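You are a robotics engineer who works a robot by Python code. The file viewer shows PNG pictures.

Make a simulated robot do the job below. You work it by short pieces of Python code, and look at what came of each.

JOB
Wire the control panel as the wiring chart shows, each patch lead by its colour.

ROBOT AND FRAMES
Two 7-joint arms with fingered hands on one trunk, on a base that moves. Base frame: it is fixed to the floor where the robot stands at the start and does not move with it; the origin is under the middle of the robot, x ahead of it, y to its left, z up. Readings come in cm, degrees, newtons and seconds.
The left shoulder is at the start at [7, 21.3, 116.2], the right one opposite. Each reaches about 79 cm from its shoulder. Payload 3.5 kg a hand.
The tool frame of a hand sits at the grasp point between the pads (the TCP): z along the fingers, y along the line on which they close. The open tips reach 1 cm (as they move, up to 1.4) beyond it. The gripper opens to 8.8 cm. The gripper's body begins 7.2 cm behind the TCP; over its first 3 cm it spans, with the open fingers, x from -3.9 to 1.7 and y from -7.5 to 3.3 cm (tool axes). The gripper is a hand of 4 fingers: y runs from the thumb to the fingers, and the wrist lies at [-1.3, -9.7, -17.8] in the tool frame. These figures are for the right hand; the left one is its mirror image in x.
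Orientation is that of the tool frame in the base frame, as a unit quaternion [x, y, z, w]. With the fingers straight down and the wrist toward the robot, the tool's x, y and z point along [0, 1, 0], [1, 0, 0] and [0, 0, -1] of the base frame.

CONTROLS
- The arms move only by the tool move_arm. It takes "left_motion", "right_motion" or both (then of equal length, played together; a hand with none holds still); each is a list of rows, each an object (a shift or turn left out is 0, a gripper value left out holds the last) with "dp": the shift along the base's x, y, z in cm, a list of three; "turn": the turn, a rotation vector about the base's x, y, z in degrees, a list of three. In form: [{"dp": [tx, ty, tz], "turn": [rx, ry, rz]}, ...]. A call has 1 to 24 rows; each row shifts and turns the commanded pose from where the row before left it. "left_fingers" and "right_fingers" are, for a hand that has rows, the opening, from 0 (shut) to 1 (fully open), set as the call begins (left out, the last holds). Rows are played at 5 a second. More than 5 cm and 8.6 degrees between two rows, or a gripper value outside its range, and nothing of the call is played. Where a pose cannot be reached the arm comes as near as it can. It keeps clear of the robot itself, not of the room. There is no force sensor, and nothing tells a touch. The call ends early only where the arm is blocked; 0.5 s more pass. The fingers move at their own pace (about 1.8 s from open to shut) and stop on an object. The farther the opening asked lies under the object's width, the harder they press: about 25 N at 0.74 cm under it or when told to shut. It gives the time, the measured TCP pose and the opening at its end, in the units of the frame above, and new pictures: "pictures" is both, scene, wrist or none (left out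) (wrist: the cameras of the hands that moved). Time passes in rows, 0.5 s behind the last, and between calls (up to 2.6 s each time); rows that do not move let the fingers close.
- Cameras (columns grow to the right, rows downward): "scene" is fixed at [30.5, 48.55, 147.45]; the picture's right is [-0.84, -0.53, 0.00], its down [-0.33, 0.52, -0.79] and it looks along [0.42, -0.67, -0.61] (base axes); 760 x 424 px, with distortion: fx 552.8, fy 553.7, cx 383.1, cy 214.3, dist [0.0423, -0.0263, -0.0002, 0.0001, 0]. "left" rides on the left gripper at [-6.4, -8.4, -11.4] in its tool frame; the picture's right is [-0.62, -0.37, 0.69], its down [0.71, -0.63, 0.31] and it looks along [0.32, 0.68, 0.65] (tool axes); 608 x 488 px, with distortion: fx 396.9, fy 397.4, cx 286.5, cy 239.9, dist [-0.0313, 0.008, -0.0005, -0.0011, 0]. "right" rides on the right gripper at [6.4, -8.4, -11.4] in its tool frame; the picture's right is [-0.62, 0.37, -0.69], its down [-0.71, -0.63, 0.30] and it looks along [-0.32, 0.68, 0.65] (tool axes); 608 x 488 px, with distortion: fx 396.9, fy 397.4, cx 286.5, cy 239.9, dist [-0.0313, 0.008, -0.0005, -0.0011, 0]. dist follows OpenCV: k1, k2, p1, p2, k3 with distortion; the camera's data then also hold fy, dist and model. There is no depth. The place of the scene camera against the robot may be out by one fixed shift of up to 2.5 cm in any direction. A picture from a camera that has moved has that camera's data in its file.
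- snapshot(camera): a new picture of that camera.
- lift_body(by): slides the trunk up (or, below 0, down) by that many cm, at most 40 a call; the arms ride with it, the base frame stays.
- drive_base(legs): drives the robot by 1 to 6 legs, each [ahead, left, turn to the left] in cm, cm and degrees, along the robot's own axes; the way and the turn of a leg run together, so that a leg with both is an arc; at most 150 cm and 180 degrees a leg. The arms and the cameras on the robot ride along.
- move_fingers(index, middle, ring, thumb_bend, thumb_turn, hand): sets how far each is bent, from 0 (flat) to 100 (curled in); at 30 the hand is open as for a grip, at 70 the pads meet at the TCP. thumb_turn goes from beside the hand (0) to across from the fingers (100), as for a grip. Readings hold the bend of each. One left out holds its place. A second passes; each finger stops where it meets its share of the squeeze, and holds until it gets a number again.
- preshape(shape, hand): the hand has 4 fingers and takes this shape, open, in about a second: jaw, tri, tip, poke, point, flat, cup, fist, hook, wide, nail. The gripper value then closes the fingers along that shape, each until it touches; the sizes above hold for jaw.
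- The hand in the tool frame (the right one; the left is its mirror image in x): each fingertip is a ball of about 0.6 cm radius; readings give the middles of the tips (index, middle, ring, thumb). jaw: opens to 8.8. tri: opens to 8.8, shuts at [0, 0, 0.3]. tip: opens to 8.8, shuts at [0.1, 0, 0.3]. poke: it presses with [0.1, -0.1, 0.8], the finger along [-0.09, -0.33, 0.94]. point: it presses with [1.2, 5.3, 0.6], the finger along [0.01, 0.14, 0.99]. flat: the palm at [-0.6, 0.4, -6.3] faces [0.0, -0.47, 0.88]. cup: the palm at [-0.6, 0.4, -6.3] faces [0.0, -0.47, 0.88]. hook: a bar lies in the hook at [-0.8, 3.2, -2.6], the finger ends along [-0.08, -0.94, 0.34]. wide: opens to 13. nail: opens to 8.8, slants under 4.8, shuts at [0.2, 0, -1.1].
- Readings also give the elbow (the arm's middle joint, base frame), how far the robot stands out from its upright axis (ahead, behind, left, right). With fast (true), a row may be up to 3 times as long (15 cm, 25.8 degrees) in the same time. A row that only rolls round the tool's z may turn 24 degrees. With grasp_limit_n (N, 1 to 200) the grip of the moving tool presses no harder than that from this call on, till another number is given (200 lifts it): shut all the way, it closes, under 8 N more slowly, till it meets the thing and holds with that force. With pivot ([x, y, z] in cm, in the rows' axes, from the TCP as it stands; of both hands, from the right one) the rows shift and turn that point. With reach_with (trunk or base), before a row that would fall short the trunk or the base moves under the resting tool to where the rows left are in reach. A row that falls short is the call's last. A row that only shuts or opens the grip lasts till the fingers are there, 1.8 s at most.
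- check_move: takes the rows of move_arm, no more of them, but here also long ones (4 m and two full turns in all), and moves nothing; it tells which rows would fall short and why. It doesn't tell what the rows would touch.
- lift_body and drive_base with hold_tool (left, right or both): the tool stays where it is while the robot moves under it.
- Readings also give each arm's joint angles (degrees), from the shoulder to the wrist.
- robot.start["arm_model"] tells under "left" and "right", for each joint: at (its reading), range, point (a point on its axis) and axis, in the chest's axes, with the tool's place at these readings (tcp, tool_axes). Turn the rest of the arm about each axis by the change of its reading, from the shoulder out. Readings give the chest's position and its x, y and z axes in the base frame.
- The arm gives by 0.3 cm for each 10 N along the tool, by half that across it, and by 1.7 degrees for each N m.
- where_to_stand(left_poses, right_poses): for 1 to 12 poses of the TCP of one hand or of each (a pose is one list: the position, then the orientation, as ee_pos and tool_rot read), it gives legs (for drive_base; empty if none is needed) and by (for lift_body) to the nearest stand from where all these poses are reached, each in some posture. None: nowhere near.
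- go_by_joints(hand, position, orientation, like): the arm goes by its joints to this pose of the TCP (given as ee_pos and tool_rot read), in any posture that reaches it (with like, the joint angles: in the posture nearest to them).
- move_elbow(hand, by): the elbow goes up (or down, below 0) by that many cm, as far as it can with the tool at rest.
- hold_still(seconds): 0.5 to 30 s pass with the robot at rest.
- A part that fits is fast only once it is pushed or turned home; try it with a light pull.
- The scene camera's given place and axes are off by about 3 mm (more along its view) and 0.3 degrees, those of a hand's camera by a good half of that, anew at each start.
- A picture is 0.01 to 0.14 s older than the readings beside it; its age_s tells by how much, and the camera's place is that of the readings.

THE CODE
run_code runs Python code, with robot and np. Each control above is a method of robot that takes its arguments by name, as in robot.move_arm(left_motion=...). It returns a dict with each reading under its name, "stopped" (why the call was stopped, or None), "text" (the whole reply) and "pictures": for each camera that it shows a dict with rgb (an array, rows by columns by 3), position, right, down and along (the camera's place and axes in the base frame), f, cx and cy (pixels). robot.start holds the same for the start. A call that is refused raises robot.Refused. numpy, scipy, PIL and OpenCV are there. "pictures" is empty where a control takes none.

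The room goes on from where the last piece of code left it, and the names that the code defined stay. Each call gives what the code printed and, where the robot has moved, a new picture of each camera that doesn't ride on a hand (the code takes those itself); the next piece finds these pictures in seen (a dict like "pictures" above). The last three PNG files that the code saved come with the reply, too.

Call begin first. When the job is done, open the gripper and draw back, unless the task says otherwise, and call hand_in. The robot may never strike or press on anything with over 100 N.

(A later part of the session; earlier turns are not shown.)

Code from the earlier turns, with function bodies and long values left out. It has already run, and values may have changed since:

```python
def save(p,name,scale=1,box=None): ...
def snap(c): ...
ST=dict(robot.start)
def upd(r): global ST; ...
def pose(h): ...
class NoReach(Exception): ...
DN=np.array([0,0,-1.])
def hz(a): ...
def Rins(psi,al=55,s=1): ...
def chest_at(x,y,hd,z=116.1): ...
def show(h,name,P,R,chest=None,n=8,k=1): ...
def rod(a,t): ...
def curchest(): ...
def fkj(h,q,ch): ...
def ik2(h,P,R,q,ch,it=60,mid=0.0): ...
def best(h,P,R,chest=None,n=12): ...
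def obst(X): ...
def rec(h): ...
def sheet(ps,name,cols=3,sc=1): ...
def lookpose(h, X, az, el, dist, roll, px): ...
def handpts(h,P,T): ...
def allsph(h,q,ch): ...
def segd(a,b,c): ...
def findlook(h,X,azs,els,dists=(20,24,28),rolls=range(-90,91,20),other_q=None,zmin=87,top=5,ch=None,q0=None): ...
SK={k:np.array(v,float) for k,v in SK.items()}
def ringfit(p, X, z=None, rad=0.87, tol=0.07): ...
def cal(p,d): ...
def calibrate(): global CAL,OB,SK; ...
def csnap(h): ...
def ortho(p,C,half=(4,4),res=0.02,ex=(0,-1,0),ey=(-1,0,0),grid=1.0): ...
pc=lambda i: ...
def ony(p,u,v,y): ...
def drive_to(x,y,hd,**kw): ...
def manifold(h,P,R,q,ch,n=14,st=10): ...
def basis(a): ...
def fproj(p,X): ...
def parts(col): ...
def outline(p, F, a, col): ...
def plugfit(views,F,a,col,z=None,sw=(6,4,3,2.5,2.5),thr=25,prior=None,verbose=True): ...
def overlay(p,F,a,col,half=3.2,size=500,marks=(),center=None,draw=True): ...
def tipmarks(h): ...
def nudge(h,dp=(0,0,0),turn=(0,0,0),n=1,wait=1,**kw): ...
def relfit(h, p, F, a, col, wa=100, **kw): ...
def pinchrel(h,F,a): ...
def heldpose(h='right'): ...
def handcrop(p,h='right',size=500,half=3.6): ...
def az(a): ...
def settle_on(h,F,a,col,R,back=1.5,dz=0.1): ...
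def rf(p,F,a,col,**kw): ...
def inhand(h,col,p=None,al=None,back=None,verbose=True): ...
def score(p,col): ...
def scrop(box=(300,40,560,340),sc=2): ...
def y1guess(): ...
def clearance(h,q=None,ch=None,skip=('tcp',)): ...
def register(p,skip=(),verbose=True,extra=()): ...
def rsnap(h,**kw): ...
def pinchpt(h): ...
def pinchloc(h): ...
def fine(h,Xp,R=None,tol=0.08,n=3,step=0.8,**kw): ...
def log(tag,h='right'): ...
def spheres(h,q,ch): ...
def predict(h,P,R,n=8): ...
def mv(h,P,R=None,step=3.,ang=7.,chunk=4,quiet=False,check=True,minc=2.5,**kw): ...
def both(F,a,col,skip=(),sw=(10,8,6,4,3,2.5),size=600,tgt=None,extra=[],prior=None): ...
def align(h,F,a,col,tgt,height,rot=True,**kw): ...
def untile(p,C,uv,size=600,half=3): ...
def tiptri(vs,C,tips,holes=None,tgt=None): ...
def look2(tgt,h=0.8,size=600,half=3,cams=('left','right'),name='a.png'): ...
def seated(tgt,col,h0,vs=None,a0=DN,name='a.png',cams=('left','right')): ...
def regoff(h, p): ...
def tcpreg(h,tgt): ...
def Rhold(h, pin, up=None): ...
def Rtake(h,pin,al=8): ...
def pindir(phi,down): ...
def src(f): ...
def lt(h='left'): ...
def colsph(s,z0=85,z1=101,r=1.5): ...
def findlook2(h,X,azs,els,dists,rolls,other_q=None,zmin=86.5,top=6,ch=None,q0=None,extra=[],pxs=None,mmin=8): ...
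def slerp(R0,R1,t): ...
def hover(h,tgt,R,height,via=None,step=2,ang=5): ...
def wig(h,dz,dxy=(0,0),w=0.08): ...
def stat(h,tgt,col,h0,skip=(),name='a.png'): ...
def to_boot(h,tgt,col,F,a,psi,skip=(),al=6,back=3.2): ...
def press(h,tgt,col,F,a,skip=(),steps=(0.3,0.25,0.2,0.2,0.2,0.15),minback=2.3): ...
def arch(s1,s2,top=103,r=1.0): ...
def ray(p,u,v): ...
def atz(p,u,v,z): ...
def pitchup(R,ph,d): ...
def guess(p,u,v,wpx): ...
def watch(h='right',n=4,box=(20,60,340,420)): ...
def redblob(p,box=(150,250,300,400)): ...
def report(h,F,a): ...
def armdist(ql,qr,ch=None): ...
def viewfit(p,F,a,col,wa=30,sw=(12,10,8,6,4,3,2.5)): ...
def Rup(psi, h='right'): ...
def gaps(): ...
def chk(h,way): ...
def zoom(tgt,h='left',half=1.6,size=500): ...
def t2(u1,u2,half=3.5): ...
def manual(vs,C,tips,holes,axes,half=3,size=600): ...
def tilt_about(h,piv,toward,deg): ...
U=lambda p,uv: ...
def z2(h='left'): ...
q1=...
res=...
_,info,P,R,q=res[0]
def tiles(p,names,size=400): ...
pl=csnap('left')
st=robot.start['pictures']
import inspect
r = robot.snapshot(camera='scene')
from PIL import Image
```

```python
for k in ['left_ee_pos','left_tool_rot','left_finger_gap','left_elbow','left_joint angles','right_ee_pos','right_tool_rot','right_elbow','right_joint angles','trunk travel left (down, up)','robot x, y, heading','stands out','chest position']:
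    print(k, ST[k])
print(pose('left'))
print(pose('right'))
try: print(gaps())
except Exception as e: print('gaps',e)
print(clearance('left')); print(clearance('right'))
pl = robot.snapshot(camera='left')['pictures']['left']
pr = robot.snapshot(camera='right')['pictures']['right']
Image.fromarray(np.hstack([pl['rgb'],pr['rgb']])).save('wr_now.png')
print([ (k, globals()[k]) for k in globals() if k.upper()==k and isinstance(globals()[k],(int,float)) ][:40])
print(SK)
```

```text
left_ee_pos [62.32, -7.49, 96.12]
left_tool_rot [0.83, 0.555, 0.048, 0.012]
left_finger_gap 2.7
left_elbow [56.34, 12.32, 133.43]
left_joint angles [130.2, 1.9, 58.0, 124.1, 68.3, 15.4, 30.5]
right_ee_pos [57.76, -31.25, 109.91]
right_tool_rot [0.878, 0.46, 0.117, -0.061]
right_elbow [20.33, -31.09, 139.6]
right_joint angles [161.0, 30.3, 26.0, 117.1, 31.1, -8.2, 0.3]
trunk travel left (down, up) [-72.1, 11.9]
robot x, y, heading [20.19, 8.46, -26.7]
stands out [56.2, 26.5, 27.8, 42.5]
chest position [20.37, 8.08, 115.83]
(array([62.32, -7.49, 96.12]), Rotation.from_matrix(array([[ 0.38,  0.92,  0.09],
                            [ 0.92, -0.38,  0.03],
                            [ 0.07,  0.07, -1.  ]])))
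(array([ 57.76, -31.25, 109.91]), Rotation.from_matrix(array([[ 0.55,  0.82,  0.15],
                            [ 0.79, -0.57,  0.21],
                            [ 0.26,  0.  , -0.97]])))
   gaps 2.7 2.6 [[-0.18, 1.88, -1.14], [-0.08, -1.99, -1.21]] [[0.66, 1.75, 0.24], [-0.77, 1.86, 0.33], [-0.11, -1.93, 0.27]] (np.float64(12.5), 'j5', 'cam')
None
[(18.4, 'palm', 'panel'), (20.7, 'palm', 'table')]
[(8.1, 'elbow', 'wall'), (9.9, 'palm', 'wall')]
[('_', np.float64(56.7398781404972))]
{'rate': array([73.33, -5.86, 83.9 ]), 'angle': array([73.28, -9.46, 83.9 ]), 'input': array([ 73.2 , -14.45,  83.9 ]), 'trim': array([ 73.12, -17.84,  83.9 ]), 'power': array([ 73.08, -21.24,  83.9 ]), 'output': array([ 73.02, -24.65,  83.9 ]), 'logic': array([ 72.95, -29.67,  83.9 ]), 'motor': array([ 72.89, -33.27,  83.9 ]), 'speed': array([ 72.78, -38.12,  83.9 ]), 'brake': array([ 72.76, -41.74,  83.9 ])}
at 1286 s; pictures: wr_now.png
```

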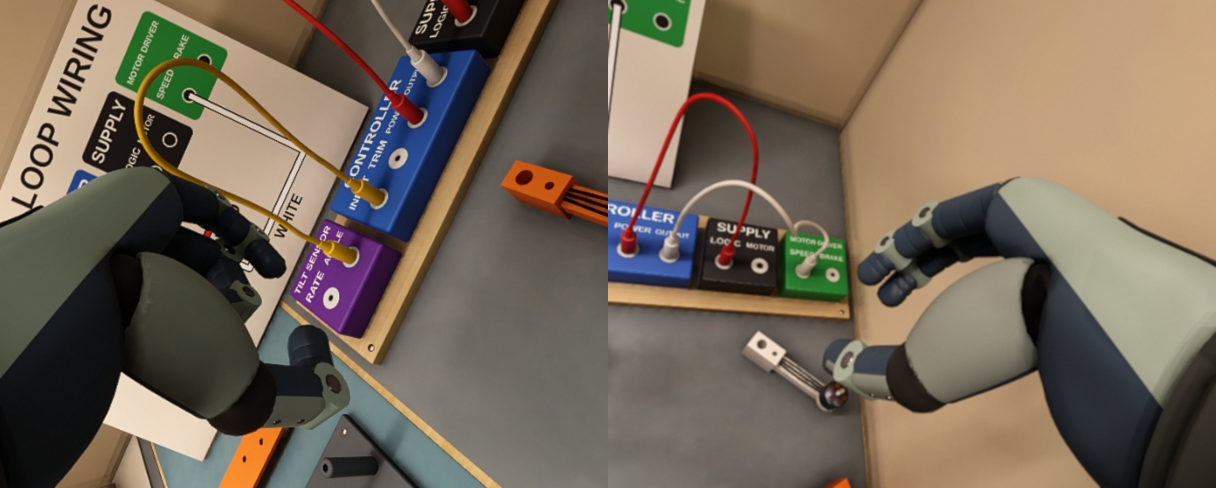

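```python
r = robot.drive_base(legs=[[-12,0,0]]); upd(r)
print(r['stopped'], ST['robot x, y, heading'], ST['left_ee_pos'], ST['right_ee_pos'])
print(clearance('left')); print(clearance('right'))
if r['stopped'] is None:
    r = robot.lift_body(by=6); upd(r)
    print(r['stopped'], ST['chest position'], ST['left_ee_pos'], ST['right_ee_pos'])
pl = robot.snapshot(camera='left')['pictures']['left']
pr = robot.snapshot(camera='right')['pictures']['right']
Image.fromarray(np.hstack([pl['rgb'],pr['rgb']])).save('wr_now.png')
```

```text
None [9.54, 13.78, -26.5] [51.13, -1.92, 96.24] [46.77, -25.58, 109.97]
[(20.9, 'palm', 'table'), (22.8, 'upper', 'scenecam')]
[(13.6, 'elbow', 'wall'), (15.4, 'palm', 'wall')]
None [9.66, 13.57, 121.7] [51.49, -2.09, 102.05] [46.98, -25.75, 115.8]
at 1289 s; pictures: scene, wr_now.png
```

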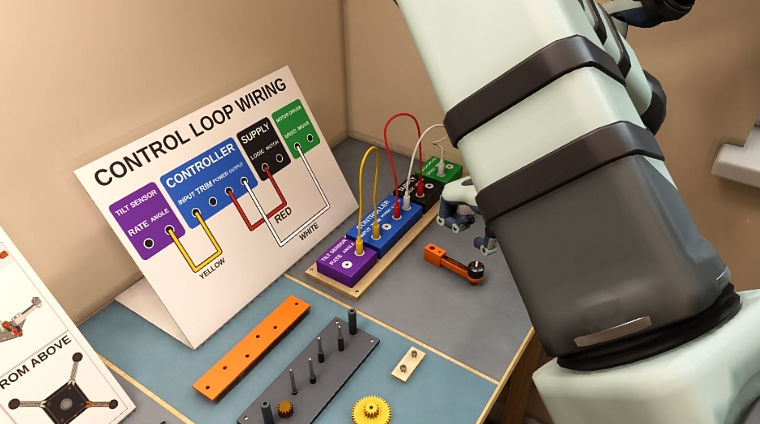

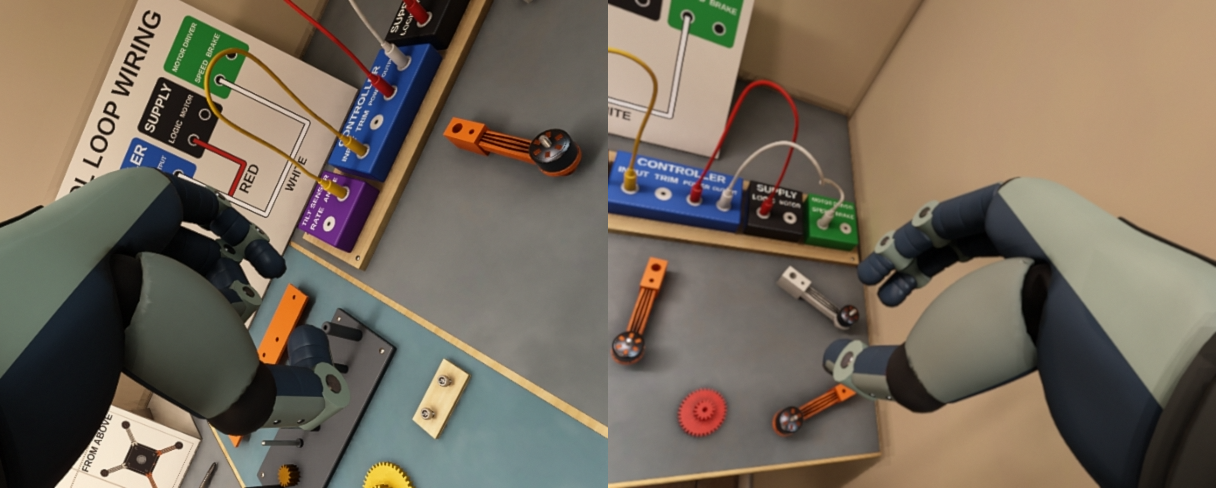

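```python
for h in ['left','right']:
    r = robot.preshape(shape='jaw', hand=h); upd(r)
    print(h, r['stopped'], ST[h+'_finger_gap'])
drive_to(2,7,-3)
print(ST['stopped'], ST['robot x, y, heading'], ST['left_ee_pos'], ST['right_ee_pos'])
print(clearance('left')); print(clearance('right'))
pl = robot.snapshot(camera='left')['pictures']['left']
pr = robot.snapshot(camera='right')['pictures']['right']
top = np.hstack([pl['rgb'],pr['rgb']])
st = robot.start['pictures']
bot = np.hstack([st['left']['rgb'],st['right']['rgb']])
Image.fromarray(np.vstack([top,bot])).save('wr_now.png')
for k in ['left','right']:
    print(k, np.round(st[k]['position'],1), np.round(st[k]['along'],2))
print(robot.start['left_ee_pos'], robot.start['left_tool_rot'], robot.start['left_joint angles'])
Image.fromarray(st['scene']['rgb']).save('sc_start.png')
```

```text
left None 8.06
right None 8.45
base [1.64, 7.26, -3.2] [(13.6, 'elbow', 'scenecam'), (17.9, 'upper', 'scenecam')] [(10.3, 'elbow', 'wall'), (16.8, 'fore', 'wall')]
None [1.64, 7.26, -3.2] [46.76, 9.42, 102.13] [51.99, -13.9, 115.86]
[(13.6, 'elbow', 'scenecam'), (17.9, 'upper', 'scenecam')]
[(10.3, 'elbow', 'wall'), (16.8, 'fore', 'wall')]
left [ 48.9  -6.9 116.5] [ 0.68  0.32 -0.66]
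right [ 33.2 -31.4 124.2] [ 0.68 -0.32 -0.66]
[57.3, -0.31, 105.21] [0.707, 0.707, 0.0, -0.001] [135.4, -3.2, 48.1, 85.8, 48.2, -11.1, 0.1]
at 1294 s; pictures: scene, wr_now.png, sc_start.png
```

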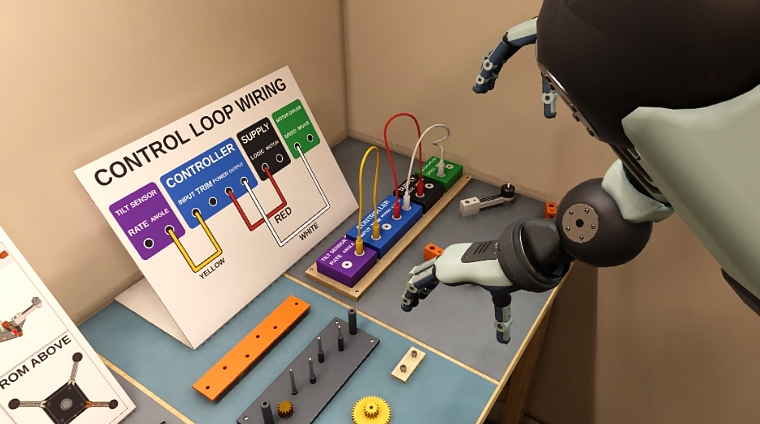

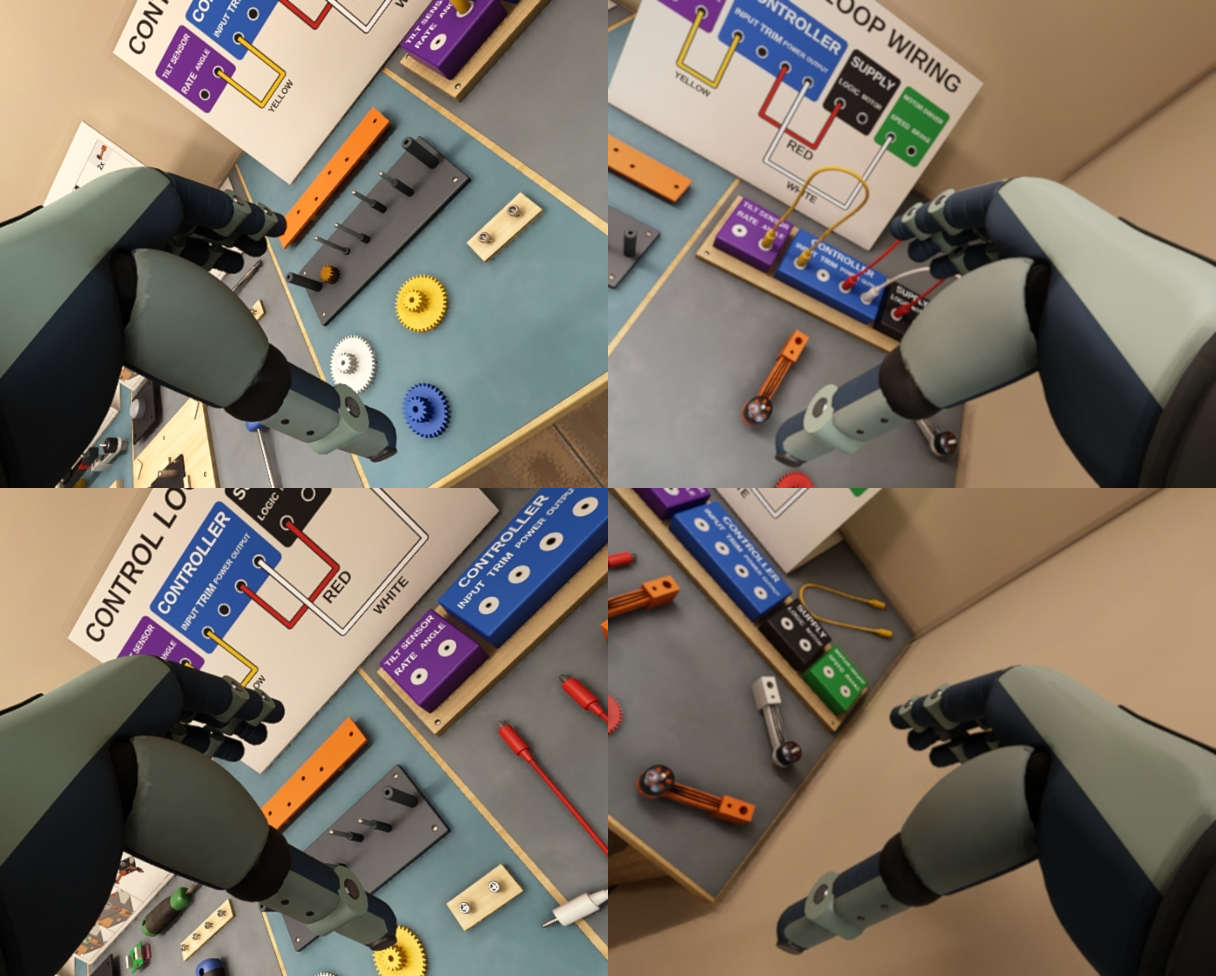

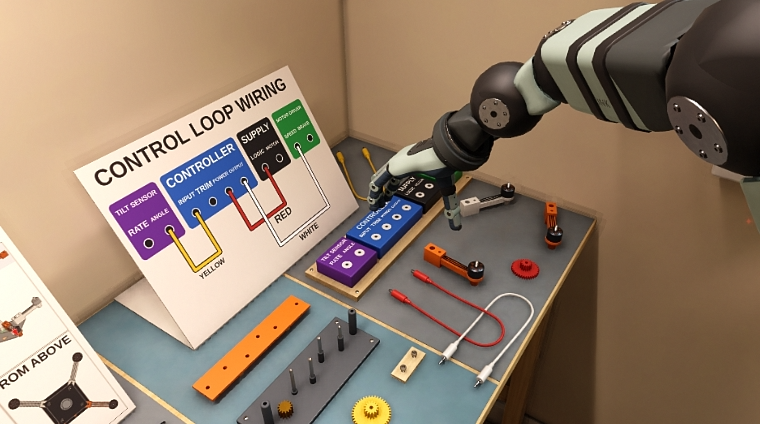

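```python
r = robot.hold_still(seconds=10); upd(r)
ps = robot.snapshot(camera='scene')['pictures']['scene']
im = Image.fromarray(ps['rgb']).crop((290,95,490,310)).resize((1000,1075), Image.LANCZOS); im.save('final_zoom.png')
def bp(p,u,v,z):
    d = np.array(p['along'])+np.array(p['right'])*(u-p['cx'])/p['f']+np.array(p['down'])*(v-p['cy'])/p['f']
    o = np.array(p['position']); return np.round((o+d*(z-o[2])/d[2])[:2],1)
st = robot.start['pictures']
zt = 81.5
print('yellow gear start/now', bp(st['left'],400,462,zt), bp(pl,421,303,zt))
print('white gear start edge / now centre', bp(st['left'],325,486,zt), bp(pl,353,362,zt))
print('wood block', bp(st['left'],484,412,zt), bp(pl,504,227,zt))
print('orange arm motor', bp(st['scene'],476,268,zt+2), bp(pr,758-608,411,zt+2))
print('grey arm motor', bp(st['right'],787-608,750-488,zt+2), bp(pr,942-608,441,zt+2))
print('blue gear now', bp(pl,427,410,zt))
print(ST['left_ee_pos'], ST['right_ee_pos'], ST['left_finger_gap'], ST['right_finger_gap'])
```

```text
yellow gear start/now [56.5 11.9] [55.7 12.5]
white gear start edge / now centre [58.7 20.3] [56.  21.6]
wood block [55.8  3.2] [55.6  3.3]
orange arm motor [ 53.8 -17.5] [ 54.9 -16.9]
grey arm motor [ 59.  -40.7] [ 59.3 -39.9]
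blue gear now [48.5 17.4]
[46.73, 9.45, 102.14] [51.95, -13.87, 115.88] 8.15 8.54
at 1306 s; pictures: scene, final_zoom.png
```

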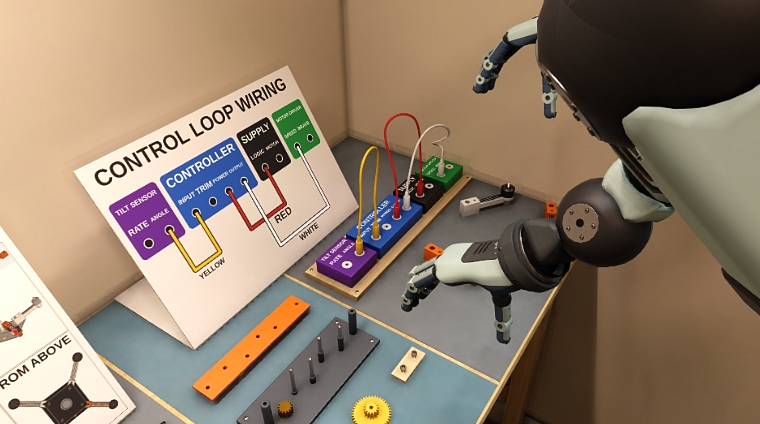

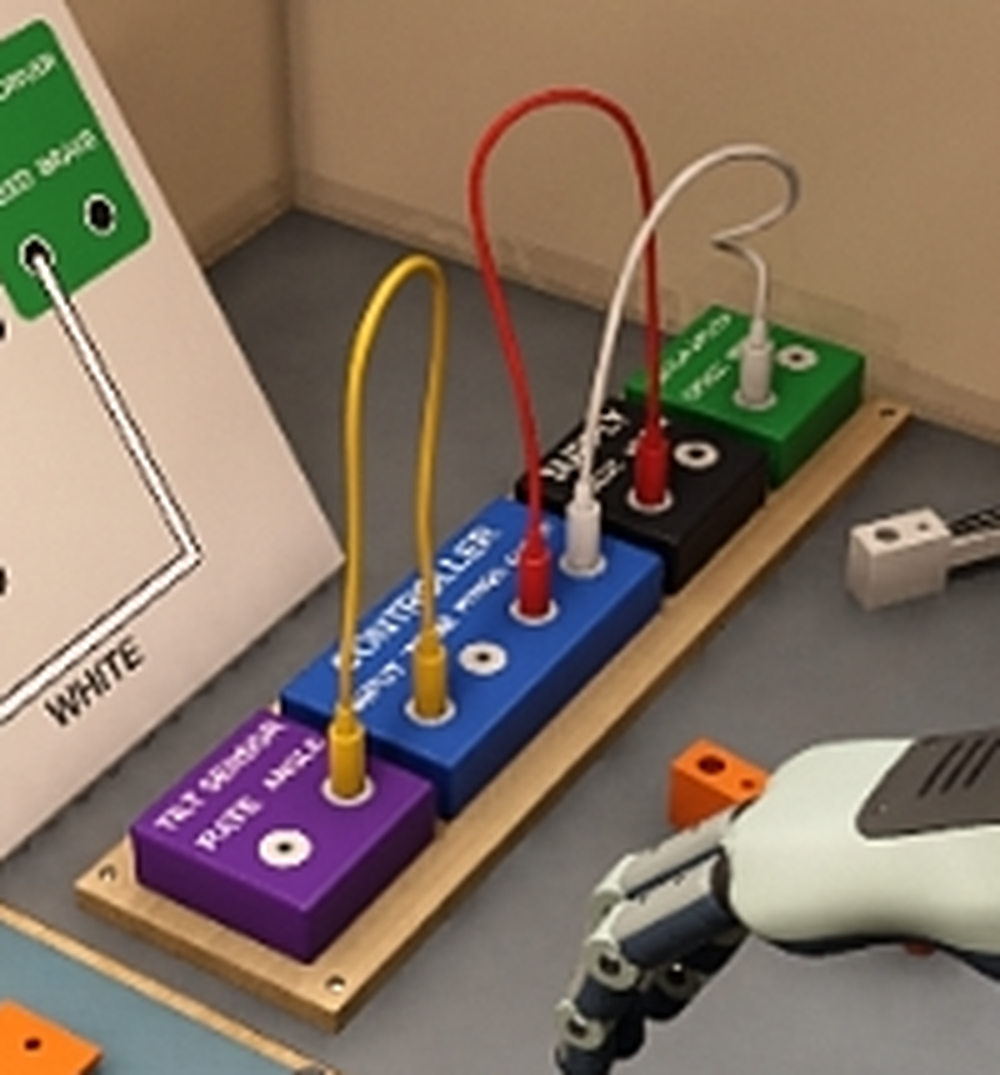

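Request:
hand_in()

```text
Handed in.
```

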